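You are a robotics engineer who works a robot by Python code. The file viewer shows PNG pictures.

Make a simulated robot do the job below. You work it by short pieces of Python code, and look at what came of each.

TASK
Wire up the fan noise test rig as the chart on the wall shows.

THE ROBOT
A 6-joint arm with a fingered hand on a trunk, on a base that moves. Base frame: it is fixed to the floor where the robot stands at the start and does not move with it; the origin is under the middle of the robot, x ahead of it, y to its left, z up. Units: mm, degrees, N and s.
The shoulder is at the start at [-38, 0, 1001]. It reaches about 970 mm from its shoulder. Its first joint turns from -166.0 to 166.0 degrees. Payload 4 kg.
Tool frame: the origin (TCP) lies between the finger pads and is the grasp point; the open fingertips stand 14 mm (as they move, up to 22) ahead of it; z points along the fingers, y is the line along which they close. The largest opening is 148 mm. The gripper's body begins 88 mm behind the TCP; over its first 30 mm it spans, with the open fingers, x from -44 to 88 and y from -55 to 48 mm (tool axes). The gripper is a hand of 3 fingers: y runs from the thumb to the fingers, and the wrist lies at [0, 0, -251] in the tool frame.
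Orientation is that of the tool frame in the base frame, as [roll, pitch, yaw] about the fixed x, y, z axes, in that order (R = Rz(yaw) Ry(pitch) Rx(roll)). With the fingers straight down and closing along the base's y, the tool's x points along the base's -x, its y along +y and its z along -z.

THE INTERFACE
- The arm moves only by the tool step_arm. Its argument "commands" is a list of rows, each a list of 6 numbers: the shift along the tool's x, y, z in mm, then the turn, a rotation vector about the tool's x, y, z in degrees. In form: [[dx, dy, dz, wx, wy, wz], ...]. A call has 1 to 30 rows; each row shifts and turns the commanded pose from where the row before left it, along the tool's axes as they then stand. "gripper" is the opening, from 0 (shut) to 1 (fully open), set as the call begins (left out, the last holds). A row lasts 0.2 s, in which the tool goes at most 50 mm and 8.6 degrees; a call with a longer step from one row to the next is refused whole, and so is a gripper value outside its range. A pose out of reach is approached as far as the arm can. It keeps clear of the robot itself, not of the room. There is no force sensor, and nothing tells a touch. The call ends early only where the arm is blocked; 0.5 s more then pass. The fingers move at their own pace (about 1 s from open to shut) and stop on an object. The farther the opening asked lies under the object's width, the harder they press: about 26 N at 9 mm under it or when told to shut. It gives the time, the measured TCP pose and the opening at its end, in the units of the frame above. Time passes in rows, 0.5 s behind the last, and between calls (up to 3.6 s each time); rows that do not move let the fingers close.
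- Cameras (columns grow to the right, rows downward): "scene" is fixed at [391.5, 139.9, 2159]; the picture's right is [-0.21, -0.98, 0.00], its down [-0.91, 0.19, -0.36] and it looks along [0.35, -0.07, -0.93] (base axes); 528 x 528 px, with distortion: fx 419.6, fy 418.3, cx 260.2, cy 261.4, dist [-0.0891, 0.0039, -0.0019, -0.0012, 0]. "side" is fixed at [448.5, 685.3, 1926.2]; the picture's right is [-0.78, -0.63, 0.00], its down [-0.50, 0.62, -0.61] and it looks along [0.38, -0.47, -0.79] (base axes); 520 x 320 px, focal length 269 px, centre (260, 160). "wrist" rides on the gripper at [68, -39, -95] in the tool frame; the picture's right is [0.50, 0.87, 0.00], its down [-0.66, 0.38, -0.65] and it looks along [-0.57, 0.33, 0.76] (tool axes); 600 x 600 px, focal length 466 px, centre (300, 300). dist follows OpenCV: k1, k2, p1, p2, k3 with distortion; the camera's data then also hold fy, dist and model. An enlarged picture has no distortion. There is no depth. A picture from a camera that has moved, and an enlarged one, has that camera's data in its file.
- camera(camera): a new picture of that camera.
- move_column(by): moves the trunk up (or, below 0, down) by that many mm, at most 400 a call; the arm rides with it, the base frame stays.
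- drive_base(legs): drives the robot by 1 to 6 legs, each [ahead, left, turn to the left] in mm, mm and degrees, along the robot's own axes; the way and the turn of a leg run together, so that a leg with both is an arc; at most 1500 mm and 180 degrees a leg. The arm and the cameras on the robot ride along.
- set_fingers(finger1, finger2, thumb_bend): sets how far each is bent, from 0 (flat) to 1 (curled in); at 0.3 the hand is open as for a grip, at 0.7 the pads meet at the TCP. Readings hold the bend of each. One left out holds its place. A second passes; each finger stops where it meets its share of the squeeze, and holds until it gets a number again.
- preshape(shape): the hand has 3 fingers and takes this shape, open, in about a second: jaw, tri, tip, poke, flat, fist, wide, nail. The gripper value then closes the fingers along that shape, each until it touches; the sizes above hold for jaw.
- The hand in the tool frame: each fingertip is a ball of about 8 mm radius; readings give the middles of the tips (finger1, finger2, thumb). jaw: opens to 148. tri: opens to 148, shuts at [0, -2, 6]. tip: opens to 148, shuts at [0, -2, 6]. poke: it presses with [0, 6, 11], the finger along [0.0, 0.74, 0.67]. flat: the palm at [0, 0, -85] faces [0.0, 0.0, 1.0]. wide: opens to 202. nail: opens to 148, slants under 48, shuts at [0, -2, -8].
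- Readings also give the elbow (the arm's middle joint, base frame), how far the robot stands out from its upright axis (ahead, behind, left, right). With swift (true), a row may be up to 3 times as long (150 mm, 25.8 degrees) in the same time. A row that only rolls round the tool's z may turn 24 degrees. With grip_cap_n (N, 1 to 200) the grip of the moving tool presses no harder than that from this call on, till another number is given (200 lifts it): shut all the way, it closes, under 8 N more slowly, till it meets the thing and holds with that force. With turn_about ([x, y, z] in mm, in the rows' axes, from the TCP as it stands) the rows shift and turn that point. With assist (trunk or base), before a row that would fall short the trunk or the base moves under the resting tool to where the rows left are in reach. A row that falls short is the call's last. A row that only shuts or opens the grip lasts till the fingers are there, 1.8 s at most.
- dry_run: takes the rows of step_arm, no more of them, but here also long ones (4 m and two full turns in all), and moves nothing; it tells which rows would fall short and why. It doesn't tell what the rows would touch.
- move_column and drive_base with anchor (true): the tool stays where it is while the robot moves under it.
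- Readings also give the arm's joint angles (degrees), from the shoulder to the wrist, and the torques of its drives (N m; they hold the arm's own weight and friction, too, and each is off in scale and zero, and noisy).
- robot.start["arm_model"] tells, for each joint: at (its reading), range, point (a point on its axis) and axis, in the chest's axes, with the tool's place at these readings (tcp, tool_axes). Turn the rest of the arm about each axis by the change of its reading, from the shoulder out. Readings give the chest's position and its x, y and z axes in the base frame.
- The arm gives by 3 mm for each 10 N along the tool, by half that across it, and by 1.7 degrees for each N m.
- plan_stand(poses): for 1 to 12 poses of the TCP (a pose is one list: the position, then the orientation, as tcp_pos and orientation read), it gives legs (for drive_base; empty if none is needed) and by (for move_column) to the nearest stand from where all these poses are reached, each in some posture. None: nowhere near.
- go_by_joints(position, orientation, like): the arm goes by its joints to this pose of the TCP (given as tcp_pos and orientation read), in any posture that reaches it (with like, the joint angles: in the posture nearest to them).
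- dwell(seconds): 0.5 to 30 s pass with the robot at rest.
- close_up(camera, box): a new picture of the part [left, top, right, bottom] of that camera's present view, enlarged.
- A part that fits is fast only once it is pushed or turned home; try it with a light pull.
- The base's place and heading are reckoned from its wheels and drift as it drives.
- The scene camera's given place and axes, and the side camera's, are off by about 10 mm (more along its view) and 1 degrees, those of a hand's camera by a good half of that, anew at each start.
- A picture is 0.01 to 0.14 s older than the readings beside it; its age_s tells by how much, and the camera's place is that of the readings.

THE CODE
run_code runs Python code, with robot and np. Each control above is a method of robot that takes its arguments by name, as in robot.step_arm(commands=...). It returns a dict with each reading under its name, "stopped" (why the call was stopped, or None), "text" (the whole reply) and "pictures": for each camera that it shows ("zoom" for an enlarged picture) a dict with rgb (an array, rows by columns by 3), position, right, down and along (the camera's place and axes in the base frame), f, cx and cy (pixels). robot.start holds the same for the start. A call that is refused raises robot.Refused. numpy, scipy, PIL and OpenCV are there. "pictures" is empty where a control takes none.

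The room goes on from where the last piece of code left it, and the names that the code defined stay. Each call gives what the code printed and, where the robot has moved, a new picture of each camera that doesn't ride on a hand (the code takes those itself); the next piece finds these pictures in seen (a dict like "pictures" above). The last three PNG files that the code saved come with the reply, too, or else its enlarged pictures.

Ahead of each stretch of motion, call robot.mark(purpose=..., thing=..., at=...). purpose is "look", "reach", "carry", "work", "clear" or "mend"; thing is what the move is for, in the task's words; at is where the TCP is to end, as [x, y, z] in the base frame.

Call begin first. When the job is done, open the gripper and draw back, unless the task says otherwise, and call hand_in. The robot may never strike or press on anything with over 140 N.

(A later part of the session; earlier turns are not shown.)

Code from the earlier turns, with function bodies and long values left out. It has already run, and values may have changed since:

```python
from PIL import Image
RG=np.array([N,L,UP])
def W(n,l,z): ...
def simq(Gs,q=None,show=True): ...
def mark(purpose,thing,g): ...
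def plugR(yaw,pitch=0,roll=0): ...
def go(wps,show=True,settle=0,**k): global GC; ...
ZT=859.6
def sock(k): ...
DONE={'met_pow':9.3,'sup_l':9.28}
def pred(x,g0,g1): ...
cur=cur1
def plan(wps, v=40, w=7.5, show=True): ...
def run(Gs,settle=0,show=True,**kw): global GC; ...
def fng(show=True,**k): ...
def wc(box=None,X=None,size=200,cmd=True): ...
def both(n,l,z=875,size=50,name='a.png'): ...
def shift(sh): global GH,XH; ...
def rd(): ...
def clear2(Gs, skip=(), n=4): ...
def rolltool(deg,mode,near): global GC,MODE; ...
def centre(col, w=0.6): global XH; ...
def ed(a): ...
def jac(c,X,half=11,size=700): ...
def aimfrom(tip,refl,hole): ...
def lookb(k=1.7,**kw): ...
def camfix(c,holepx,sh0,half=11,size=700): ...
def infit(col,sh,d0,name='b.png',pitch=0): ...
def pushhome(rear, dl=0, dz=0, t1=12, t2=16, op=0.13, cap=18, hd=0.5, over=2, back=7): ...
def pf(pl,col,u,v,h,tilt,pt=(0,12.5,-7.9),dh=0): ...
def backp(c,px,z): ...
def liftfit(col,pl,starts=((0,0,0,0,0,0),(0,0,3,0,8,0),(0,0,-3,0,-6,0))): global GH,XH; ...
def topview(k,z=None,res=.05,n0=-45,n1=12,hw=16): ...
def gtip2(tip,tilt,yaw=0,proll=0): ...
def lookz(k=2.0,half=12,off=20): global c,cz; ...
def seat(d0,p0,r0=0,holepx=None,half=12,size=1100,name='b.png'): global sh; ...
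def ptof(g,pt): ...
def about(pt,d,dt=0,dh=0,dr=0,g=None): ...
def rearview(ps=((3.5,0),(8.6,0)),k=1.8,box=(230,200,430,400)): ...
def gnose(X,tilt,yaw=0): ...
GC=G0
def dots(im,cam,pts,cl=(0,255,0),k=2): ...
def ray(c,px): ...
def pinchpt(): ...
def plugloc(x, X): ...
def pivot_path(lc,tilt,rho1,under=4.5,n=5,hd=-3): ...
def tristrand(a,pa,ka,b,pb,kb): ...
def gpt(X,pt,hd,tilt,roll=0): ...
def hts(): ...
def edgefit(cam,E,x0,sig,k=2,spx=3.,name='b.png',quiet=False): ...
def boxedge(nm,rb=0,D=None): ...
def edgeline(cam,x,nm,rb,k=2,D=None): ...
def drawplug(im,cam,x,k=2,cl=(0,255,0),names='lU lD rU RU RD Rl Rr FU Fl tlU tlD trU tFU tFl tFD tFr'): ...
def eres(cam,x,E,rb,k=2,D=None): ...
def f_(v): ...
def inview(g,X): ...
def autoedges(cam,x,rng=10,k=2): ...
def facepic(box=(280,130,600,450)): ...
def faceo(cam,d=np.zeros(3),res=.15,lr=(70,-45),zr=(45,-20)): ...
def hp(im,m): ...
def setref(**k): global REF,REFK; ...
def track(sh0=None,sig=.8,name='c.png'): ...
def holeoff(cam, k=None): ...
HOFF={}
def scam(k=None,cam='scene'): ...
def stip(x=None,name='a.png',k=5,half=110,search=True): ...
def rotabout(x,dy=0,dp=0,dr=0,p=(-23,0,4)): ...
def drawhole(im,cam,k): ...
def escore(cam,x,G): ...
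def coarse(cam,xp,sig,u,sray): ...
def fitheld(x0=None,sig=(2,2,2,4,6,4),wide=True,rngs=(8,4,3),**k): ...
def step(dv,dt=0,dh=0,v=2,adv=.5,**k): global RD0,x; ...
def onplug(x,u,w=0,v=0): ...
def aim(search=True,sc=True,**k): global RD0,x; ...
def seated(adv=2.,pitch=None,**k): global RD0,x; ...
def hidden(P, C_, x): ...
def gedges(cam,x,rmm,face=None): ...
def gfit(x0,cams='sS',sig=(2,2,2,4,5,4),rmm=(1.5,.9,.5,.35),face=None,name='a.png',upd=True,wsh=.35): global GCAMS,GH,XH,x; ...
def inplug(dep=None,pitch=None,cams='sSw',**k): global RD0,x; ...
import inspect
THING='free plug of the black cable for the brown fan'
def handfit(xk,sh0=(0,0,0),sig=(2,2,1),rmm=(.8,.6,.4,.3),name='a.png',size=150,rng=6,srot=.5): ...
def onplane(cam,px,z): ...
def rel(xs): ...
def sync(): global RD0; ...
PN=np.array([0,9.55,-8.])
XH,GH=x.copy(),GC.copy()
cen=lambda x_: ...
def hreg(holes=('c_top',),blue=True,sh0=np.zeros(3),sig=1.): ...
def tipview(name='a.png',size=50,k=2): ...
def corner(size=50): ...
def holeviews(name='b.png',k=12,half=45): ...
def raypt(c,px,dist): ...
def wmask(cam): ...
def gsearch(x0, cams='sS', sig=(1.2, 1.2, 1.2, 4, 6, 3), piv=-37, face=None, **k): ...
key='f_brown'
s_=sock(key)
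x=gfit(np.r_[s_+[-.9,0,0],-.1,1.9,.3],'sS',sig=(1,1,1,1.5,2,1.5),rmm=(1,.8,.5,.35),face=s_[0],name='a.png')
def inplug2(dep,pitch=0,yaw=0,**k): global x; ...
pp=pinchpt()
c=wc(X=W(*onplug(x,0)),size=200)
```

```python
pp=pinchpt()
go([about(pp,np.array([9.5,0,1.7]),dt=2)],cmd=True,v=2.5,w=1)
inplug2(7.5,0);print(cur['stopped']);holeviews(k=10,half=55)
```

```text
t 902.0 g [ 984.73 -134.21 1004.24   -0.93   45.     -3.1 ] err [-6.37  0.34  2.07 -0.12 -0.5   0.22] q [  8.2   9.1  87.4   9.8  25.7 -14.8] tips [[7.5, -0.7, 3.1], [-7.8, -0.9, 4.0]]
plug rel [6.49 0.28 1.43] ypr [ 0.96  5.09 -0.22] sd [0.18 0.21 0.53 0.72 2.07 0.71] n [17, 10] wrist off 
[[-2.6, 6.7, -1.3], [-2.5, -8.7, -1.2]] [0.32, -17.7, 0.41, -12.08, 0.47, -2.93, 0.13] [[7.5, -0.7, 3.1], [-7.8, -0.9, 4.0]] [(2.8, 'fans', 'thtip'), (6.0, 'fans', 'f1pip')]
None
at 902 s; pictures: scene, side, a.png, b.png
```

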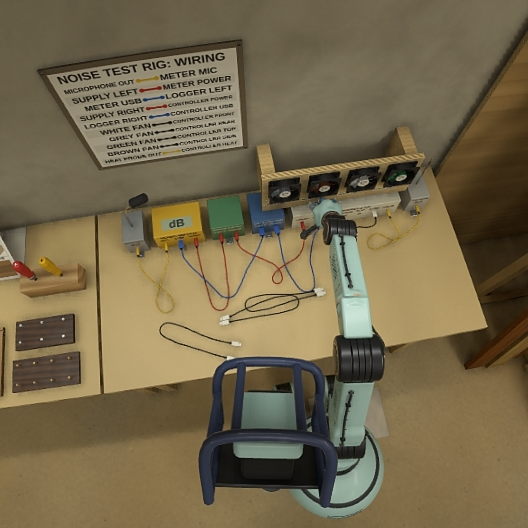

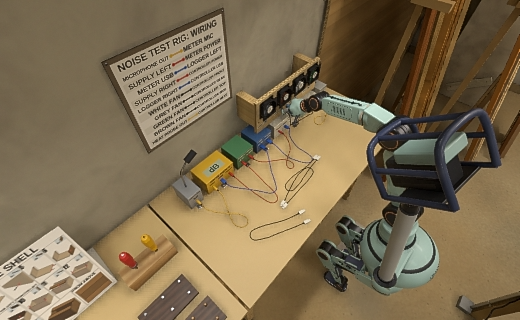

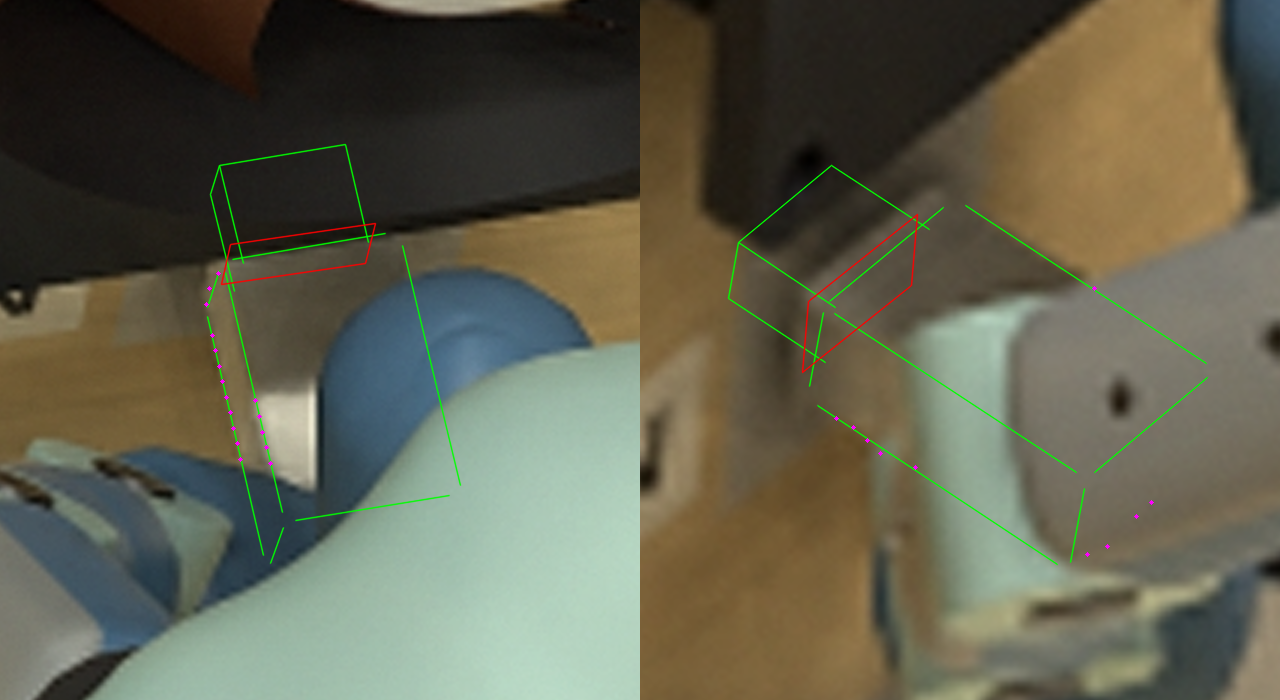

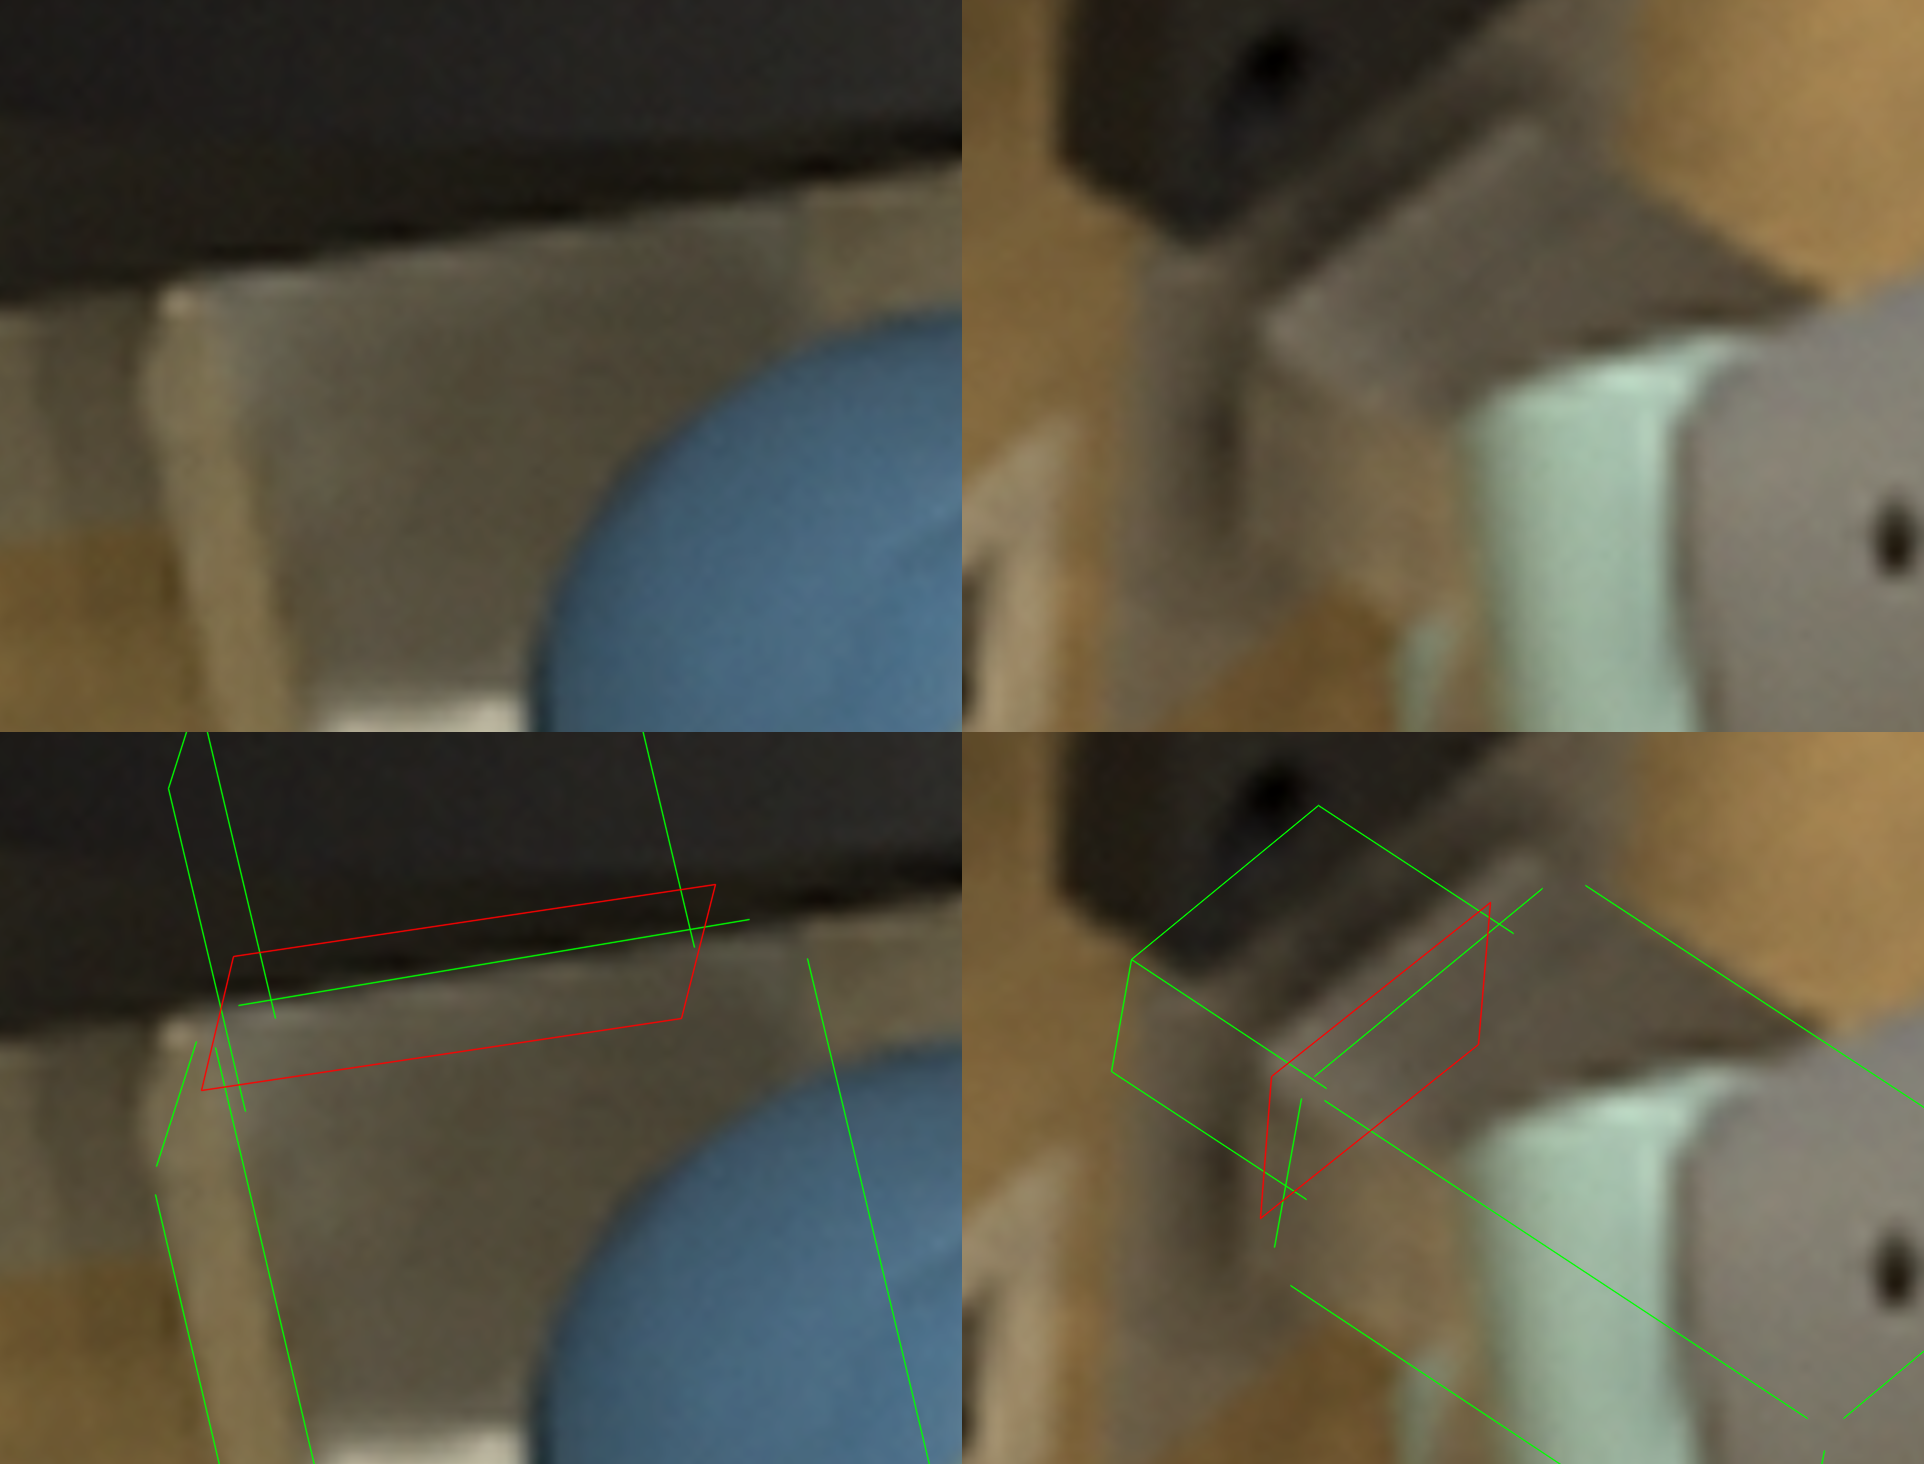

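```python
XH,GH=np.r_[s_+[8,0,0],0,0,0],GC.copy();holeviews(k=10,half=55);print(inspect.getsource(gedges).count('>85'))
```

```text
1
at 902 s; pictures: b.png
```

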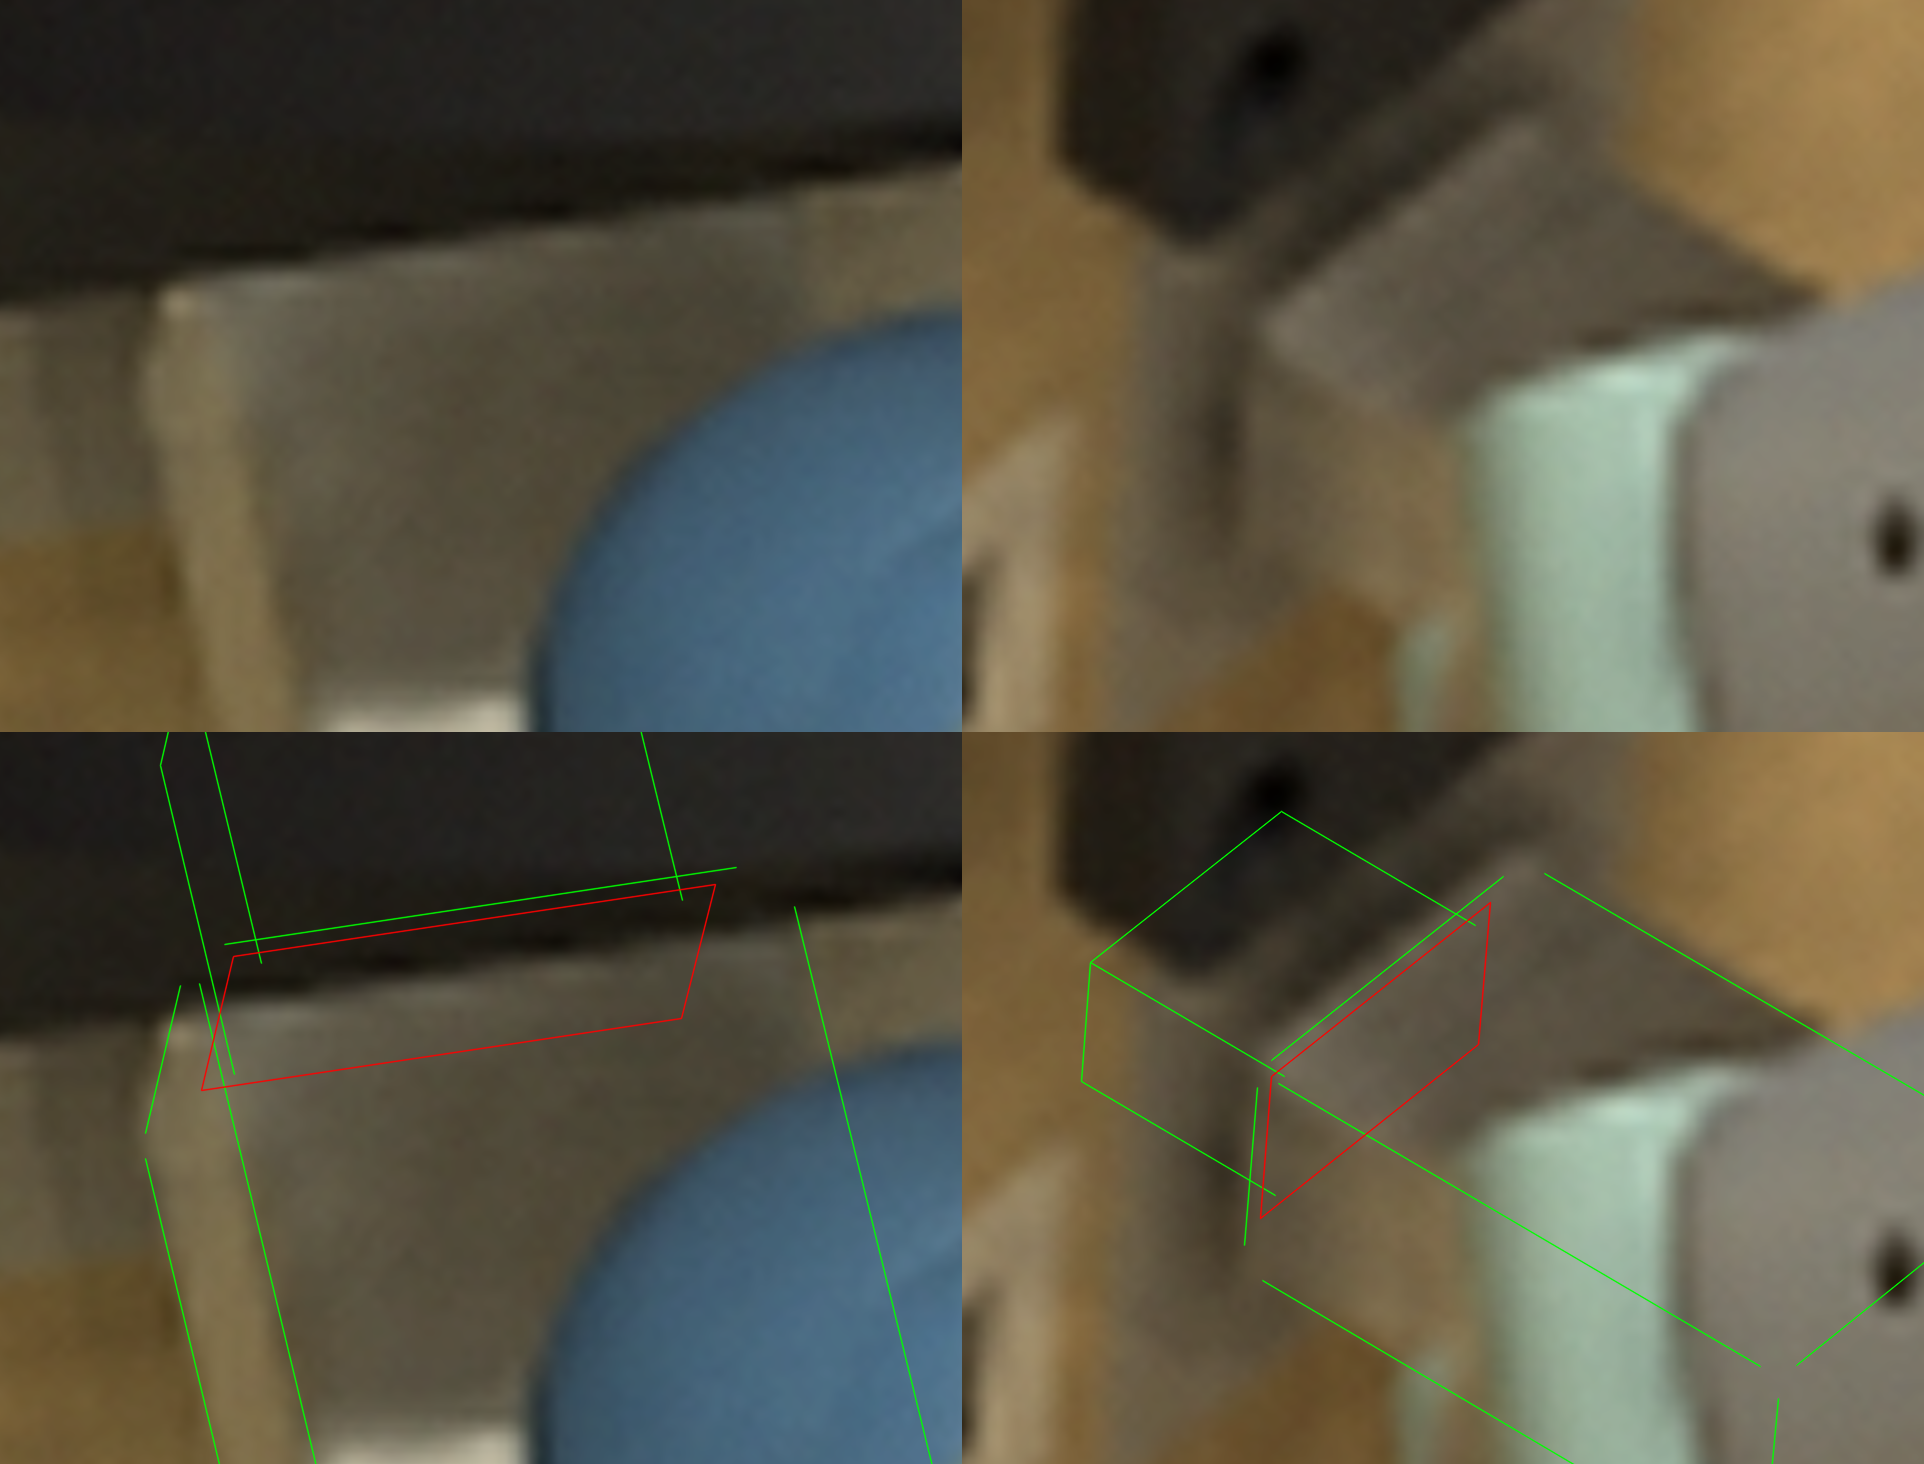

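```python
pp=pinchpt();mark('clear',THING,about(pp,np.array([-50,0,10.])))
go([about(pp,np.array([-11,0,-3.8]))],cmd=True,v=6);print(cur['joint torques'])
fng(a=.63,b=.63);DONE['f_brown']=8.
XH,GH=np.r_[s_+[8,0,0],0,0,0],GC.copy();holeviews(k=10,half=55)
xB=gfit(np.r_[738,-112,ZT+4.5,-88,0,0],'sS',sig=(2,2,.1,4,.3,.5),rmm=(1.5,.9,.5,.35),upd=False,name='a.png');print(xB)
xA=gfit(np.r_[752.5,-107,ZT+4.5,-88,0,0],'sS',sig=(2,2,.1,4,.3,.5),rmm=(1.5,.9,.5,.35),upd=False,name='c.png');print(xA)
```

```text
t 902.7 g [ 980.35 -134.05  999.24   -0.83   45.3    -3.1 ] err [ 0.26  0.51  0.87 -0.02 -0.2   0.22] q [  8.4   7.9  89.8  10.8  24.2 -15.9] tips [[7.0, 5.0, 4.3], [-8.2, 5.4, 5.0]]
[1.24, -18.32, 0.36, -7.47, 0.07, -0.62, 0.11]
t 903.9 bend [0.63, 0.63, 1.0] [[18.0, 9.9, 5.2], [-18.5, 9.9, 6.5], [0.1, 28.0, -37.9]] w 36.0
plug rel [-280.15   23.16 -126.9 ] ypr [-85.91   0.02   2.81] sd [0.04 0.04 0.1  0.14 0.23 0.45] n [95, 79] wrist off 
[ 739.17 -111.13  863.99  -85.91    0.02    2.81]
plug rel [-266.63   28.31 -126.81] ypr [-85.7    0.02   0.2 ] sd [0.05 0.04 0.08 0.14 0.22 0.4 ] n [76, 74] wrist off 
[ 752.68 -105.98  864.08  -85.7     0.02    0.2 ]
at 904 s; pictures: scene, side, b.png, a.png, c.png
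```

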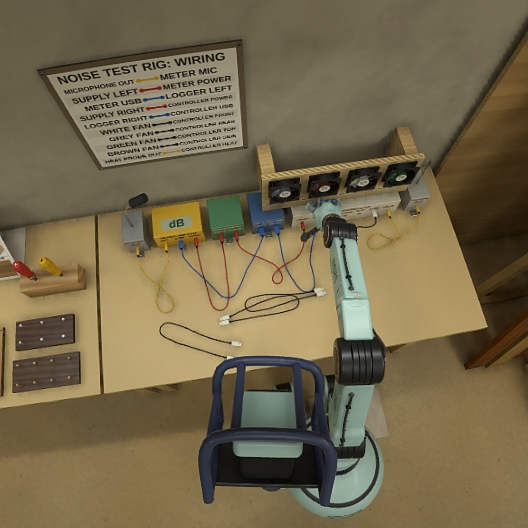

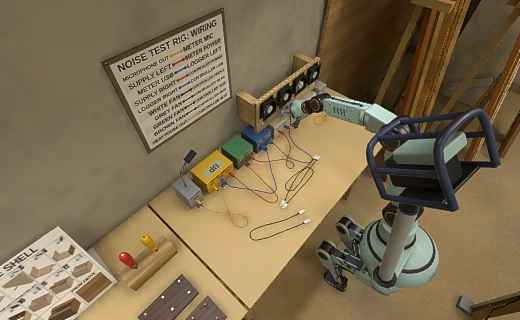

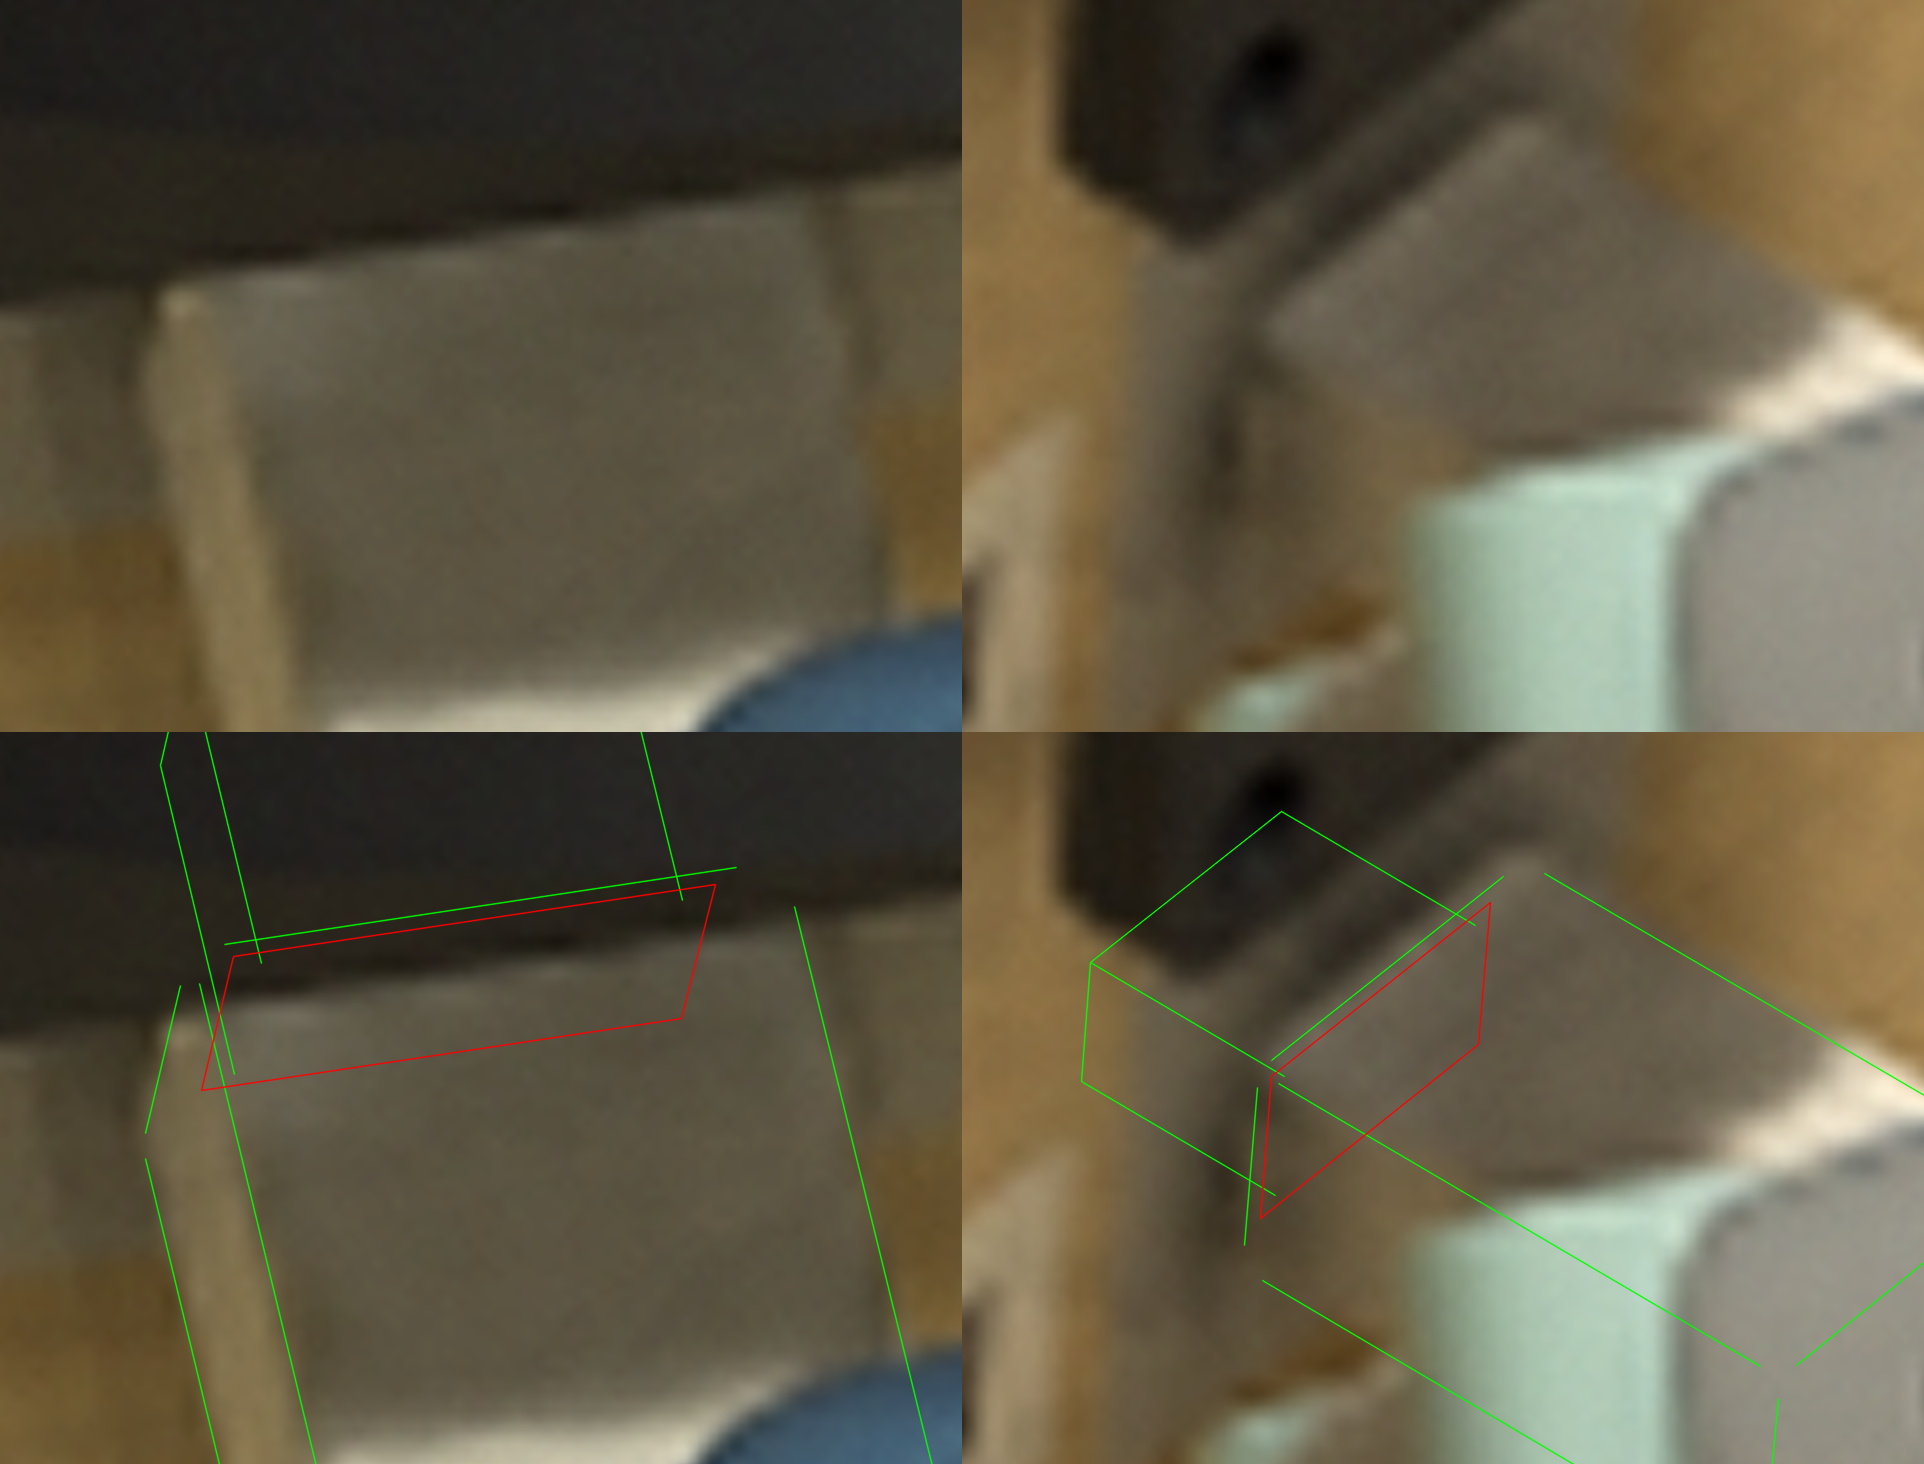

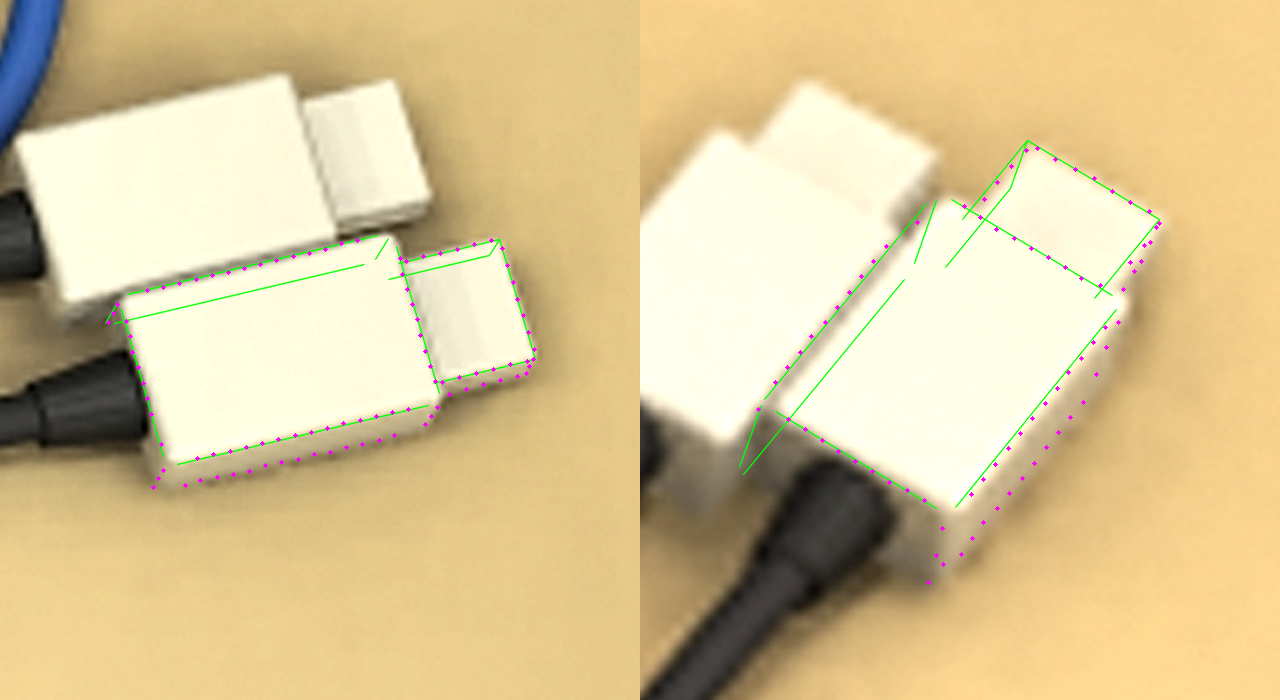

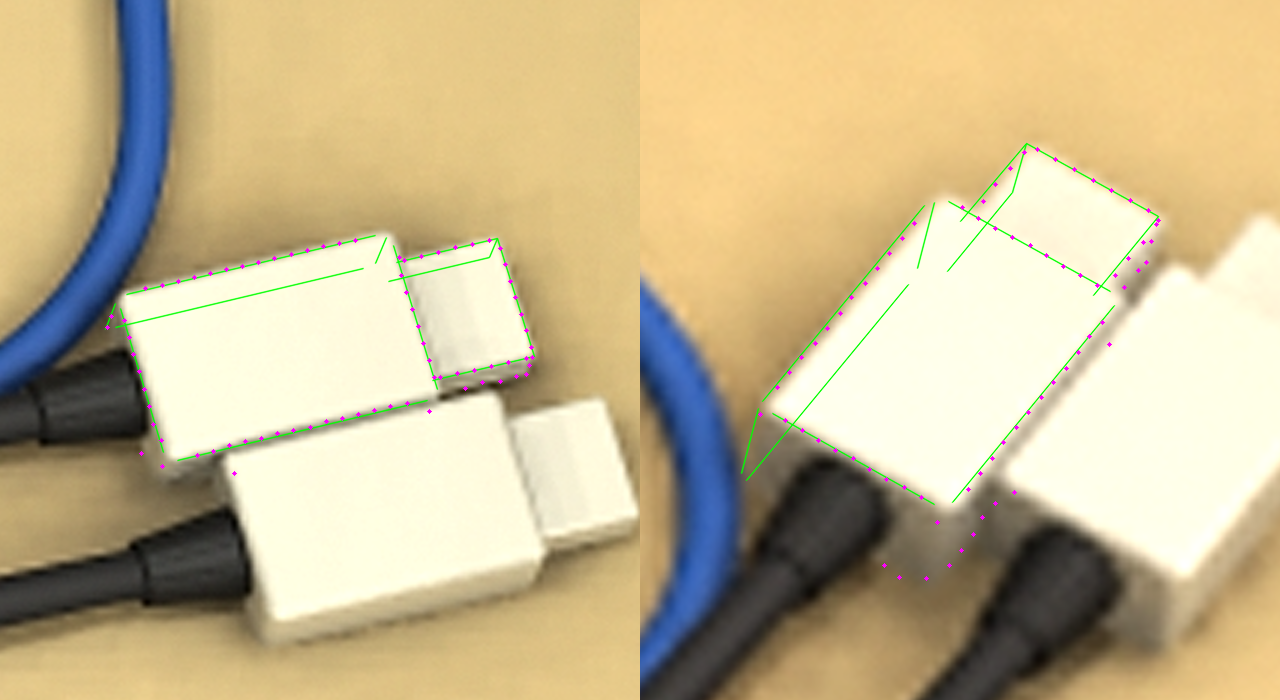

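```python
xB[4:]=0;xB[2]=ZT+4.5;pp=pinchpt()
Gs,ok=plan([about(pp,np.array([-22,0,12.])),about(pp,np.array([-70,2,22.]),dt=-2,dh=-5)],v=30);print(clear2(Gs));run(Gs)
THING='plug of the black cable for the green fan';key='c_top';s_=sock(key)
PF1=np.array([16.7,9.55,-8.]);gA=gpt(onplug(xB,11,33),PF1,xB[3],30);mark('reach',THING,gpt(onplug(xB,11,14),PF1,xB[3],30))
Gs,ok=plan([gpt(np.array([800,-112,975.]),PN,-45,33),gA],v=40,w=8);simq(Gs);print(clear2(Gs))
if ok: run(Gs,gripper=.15,grip_cap_n=8);fng(t=1)
sync();sh=handfit(xB,sig=(2,2,1),rng=3.6);print(hts(),rd())
```

```text
3 rows 1 0 every row is in reach []
[(21.5, 'f_brown', 'f1tip'), (22.4, 'f_brown', 'f2tip'), (27.5, 'fans', 'f2dip'), (28.1, 'fans', 'f1dippip')]
t 905.0 g [ 909.28 -131.34 1022.95   -5.63   43.6    -3.2 ] err [-1.22  0.21  2.17  0.18  0.1   0.12] q [  7.2  -2.9 100.3  -0.1  25.7  -2. ] tips [[18.0, 9.9, 5.2], [-18.5, 9.9, 6.5]]
13 rows 1 0 every row is in reach []
n 13 end q [-15.   0. 113. -37.  66. 119.] min [-15.  -7. 101. -39.  27.   9.] max [  5.   0. 113.  -8.  66. 119.] step [ 3.  2.  2. 11.  5. 17.] err 0.0
[(16.4, 'table', 'f2tip'), (17.5, 'table', 'f1tip'), (34.6, 'table', 'thpip'), (74.0, 'table', 'cam')]
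t 908.0 g [718.86 -90.85 897.59 -85.93  30.2    0.1 ] err [-2.17  0.74  1.51 -0.03  0.2   0.1 ] q [-14.9  -0.3 113.  -36.7  65.7 119.3] tips [[16.7, 9.9, -8.9], [-17.3, 8.7, -8.6]]
t 909.3 bend [0.7, 0.7, 0.88] [[16.7, 9.9, -8.9], [-17.3, 8.7, -8.6], [0.3, 3.0, -15.9]] w 4.2
hand shift [ 3.37 -1.17  2.02] rot [-0.1  -0.74 -0.22] ray [-0.33 -0.71 -0.63] n 68
[40.19 39.27 42.76] [-1.96  1.09  1.44]
at 909 s; pictures: scene, side, a.png
```

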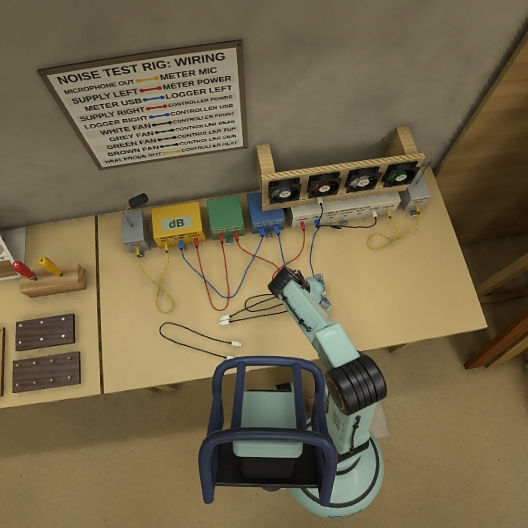

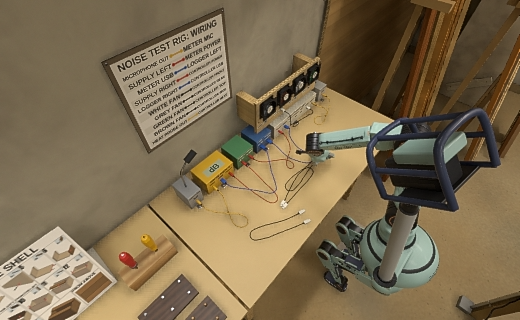

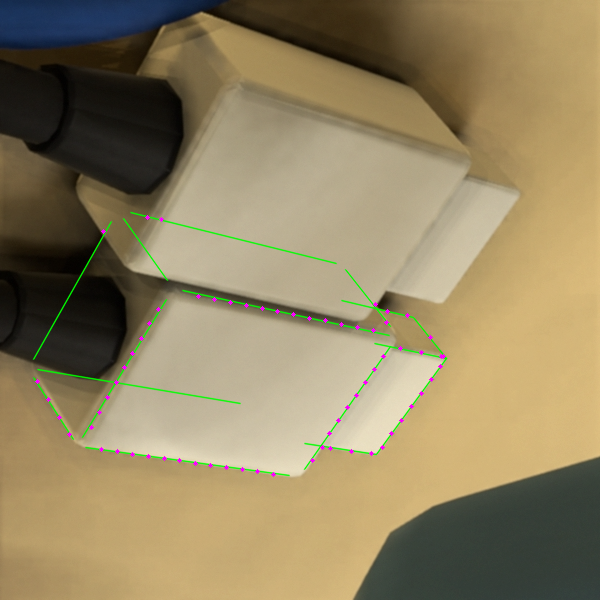

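```python
shift(sh);RD0=rd();print(cur['joint torques'])
g1=gpt(onplug(xB,9,13.4,.5),PF1,xB[3],30)
go([gpt(onplug(xB,9,20,.5),PF1,xB[3],30),g1],cmd=True,v=6);print(hts(),cur['joint torques'])
sh=handfit(xB,sig=(1,1,1),rng=2.4);print(np.array(rel(xB))+[0,0,0])
```

```text
[1.18, -13.05, 0.63, -6.37, -0.38, 0.16, 0.06]
t 911.0 g [716.87 -91.14 877.29 -85.63  30.3    0.2 ] err [-4.52 -1.58  0.82  0.27  0.3   0.2 ] q [-15.    1.1 115.1 -37.8  62.9 121.7] tips [[15.6, 9.4, -9.2], [-17.3, 8.7, -8.6]]
[19.74 18.75 56.89] [0.83, -12.77, 0.47, -5.04, -0.09, 0.19, 0.11]
hand shift [ 0.31 -0.49 -0.38] rot [ 0.06  0.01 -0.27] ray [-0.36 -0.77 -0.52] n 21
[[  8.3  -0.6  14.4]
 [  8.  -33.5  13.5]]
at 911 s; pictures: scene, side, a.png
```

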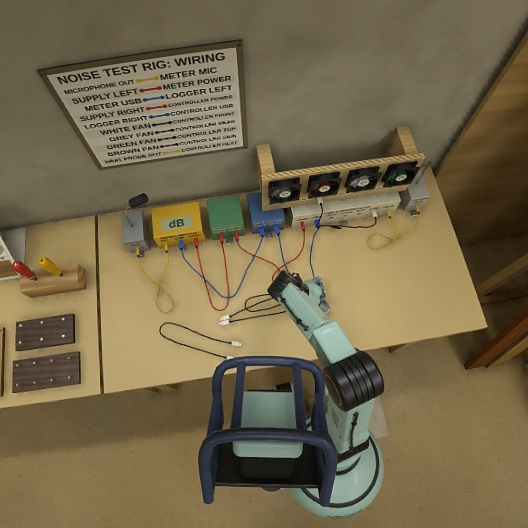

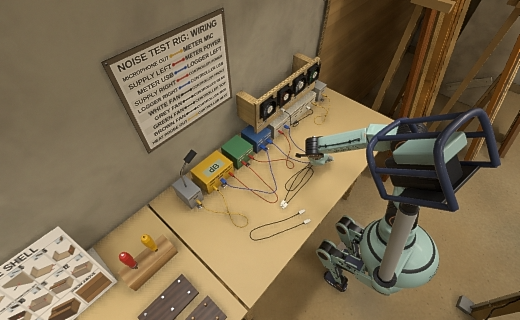

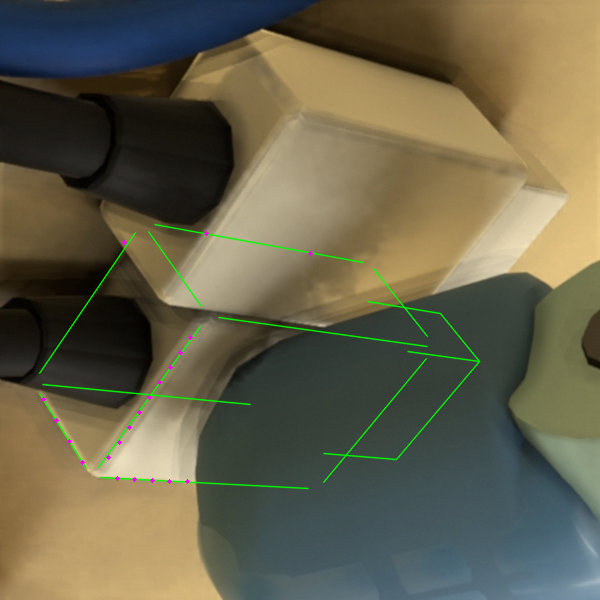

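```python
Rb=RG@plugR(*xB[3:]);g2=about(PF1,Rb@[0,-27,-.7]);mark('work',THING,g2)
go([about(PF1,Rb@[0,-3,-.7]),g2],cmd=True,v=6);print(hts(),cur['joint torques'])
c=wc(X=W(*onplug(xB,8,0,-18)),size=300);Image.fromarray(np.clip(c['rgb']*1.2,0,255).astype(np.uint8)).resize((900,900)).save('b.png')
both(*onplug(xB,8,0,-12),36,'c.png')
```

```text
t 912.9 g [689.92 -92.48 875.09 -85.73  30.3    0.1 ] err [-4.54 -0.99 -0.68  0.17  0.3   0.1 ] q [-15.9  -2.3 120.1 -38.1  62.1 123.5] tips [[16.9, 10.6, -8.2], [-17.3, 8.7, -8.6]]
[17.26 16.58 55.86] [1.12, -11.92, 0.37, -6.18, -0.37, 0.27, 0.07]
at 913 s; pictures: scene, side, b.png, c.png
```

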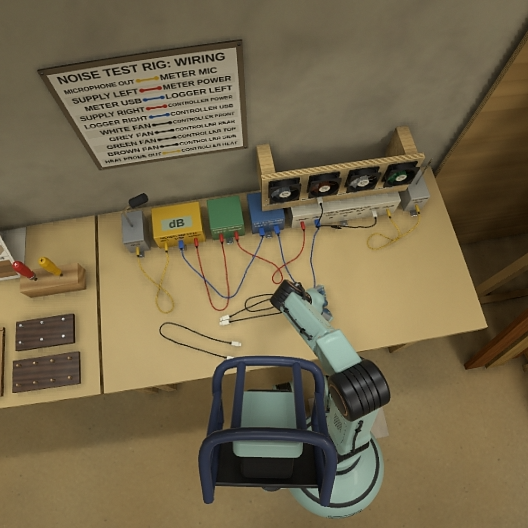

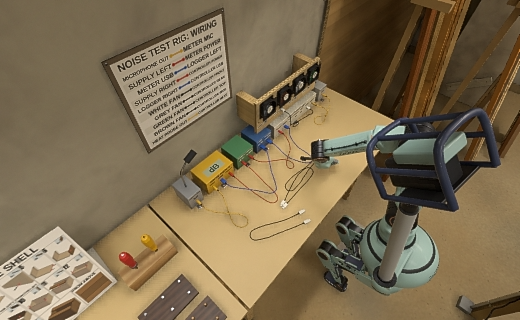

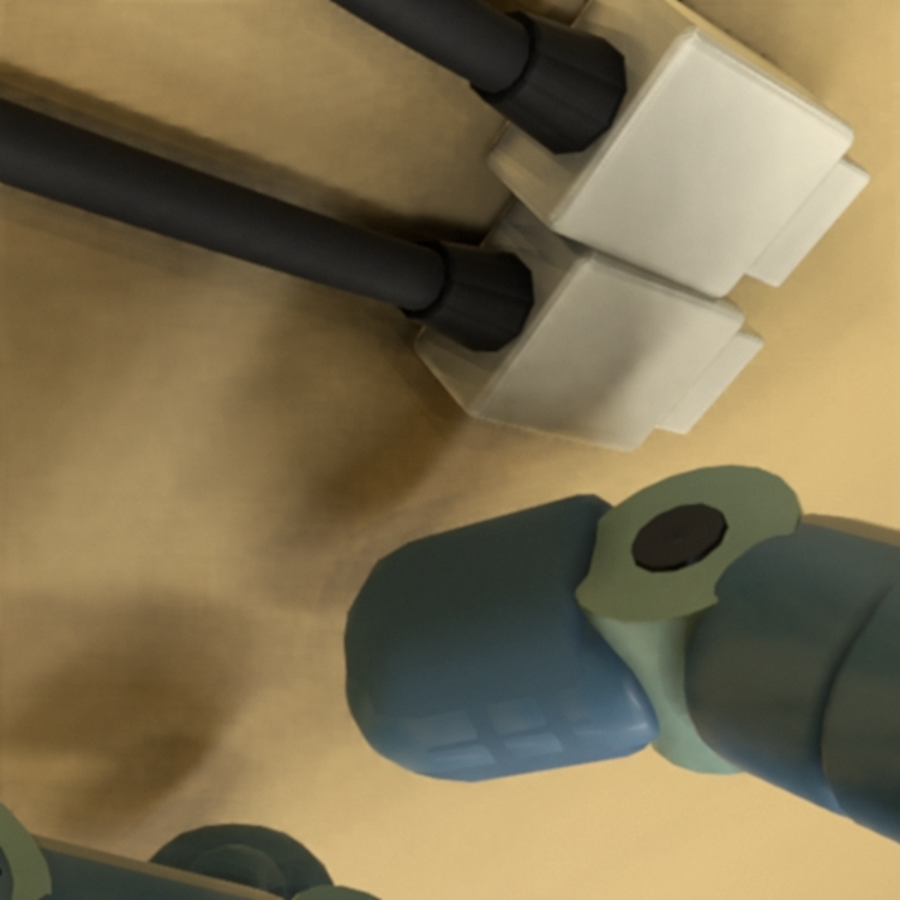

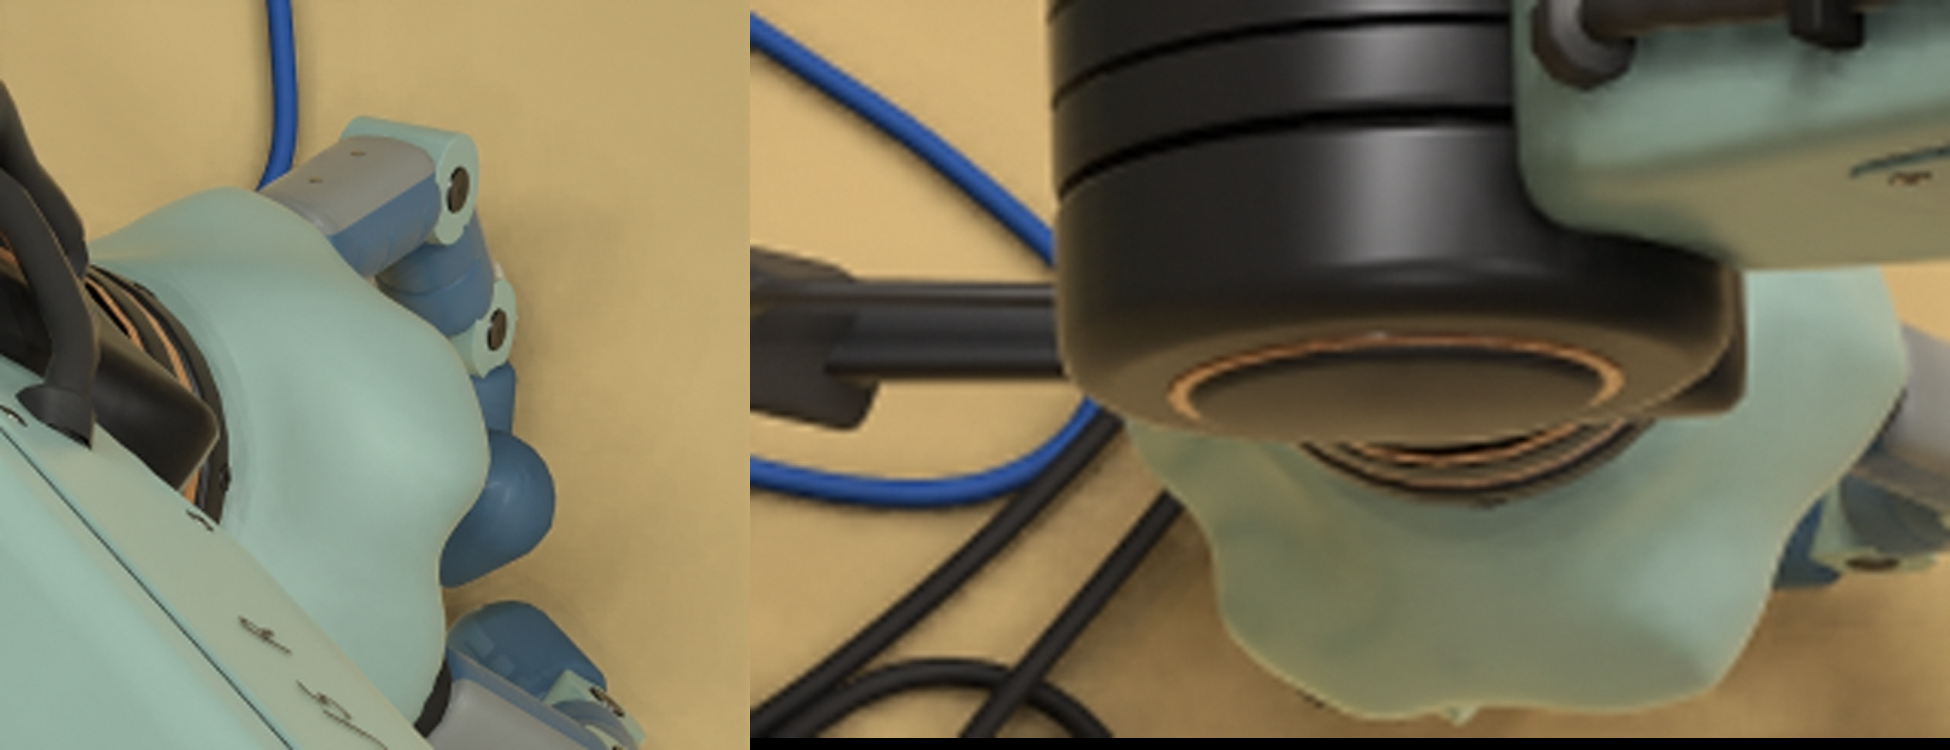

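```python
xB=gfit(xB,'w',sig=(2,2,.1,3,.3,.5),rmm=(2,1.5,.9,.5,.35),upd=False,wsh=.01,name='b.png');xB[4:]=0;xB[2]=ZT+4.5;print(xB)
wp=[gpt(onplug(xB,26,19,-30),PN,xB[3],30),gpt(onplug(xB,41,18,-8),PN,xB[3],30),gpt(onplug(xB,40,8,0),PN,xB[3],30)]
mark('reach',THING,gpt(onplug(xB,8,7),PN,xB[3],30))
Gs,ok=plan(wp,v=14);print(clear2(Gs));run(Gs)
sh=handfit(xB,sig=(1,1,1),rng=2.4);shift(sh);RD0=rd();print(hts(),rel(xB),cur['joint torques'])
```

```text
plug rel [-246.49  166.49  -35.87] ypr [-86.17  -1.8   -0.58] sd [0.05 0.15 0.09 0.12 0.15 0.36] n [63] wrist off [-0. -0.  0.]
[ 737.81 -112.31  864.1   -86.17    0.      0.  ]
7 rows 1 0 every row is in reach []
[(3.9, 'table', 'f2tip'), (4.5, 'table', 'f1tip'), (9.6, 'table', 'thpip'), (49.0, 'table', 'cam')]
t 914.8 g [ 735.49 -122.04  871.48  -85.93   30.     -0.1 ] err [-2.86 -1.52  0.4   0.24  0.   -0.1 ] q [ -9.8   2.8 113.3 -37.8  60.2 117.3] tips [[16.9, 10.6, -8.2], [-17.3, 8.7, -8.6]]
hand shift [ 0.54 -0.19  0.88] rot [ 0.55 -1.39 -0.46] ray [-0.58 -0.61 -0.55] n 48
[13.57 13.03 53.3 ] [[41.0, 17.4, 9.6], [39.2, -16.8, 9.0]] [1.22, -14.2, 0.49, -6.13, -0.4, 0.1, 0.11]
at 915 s; pictures: scene, side, b.png, a.png
```

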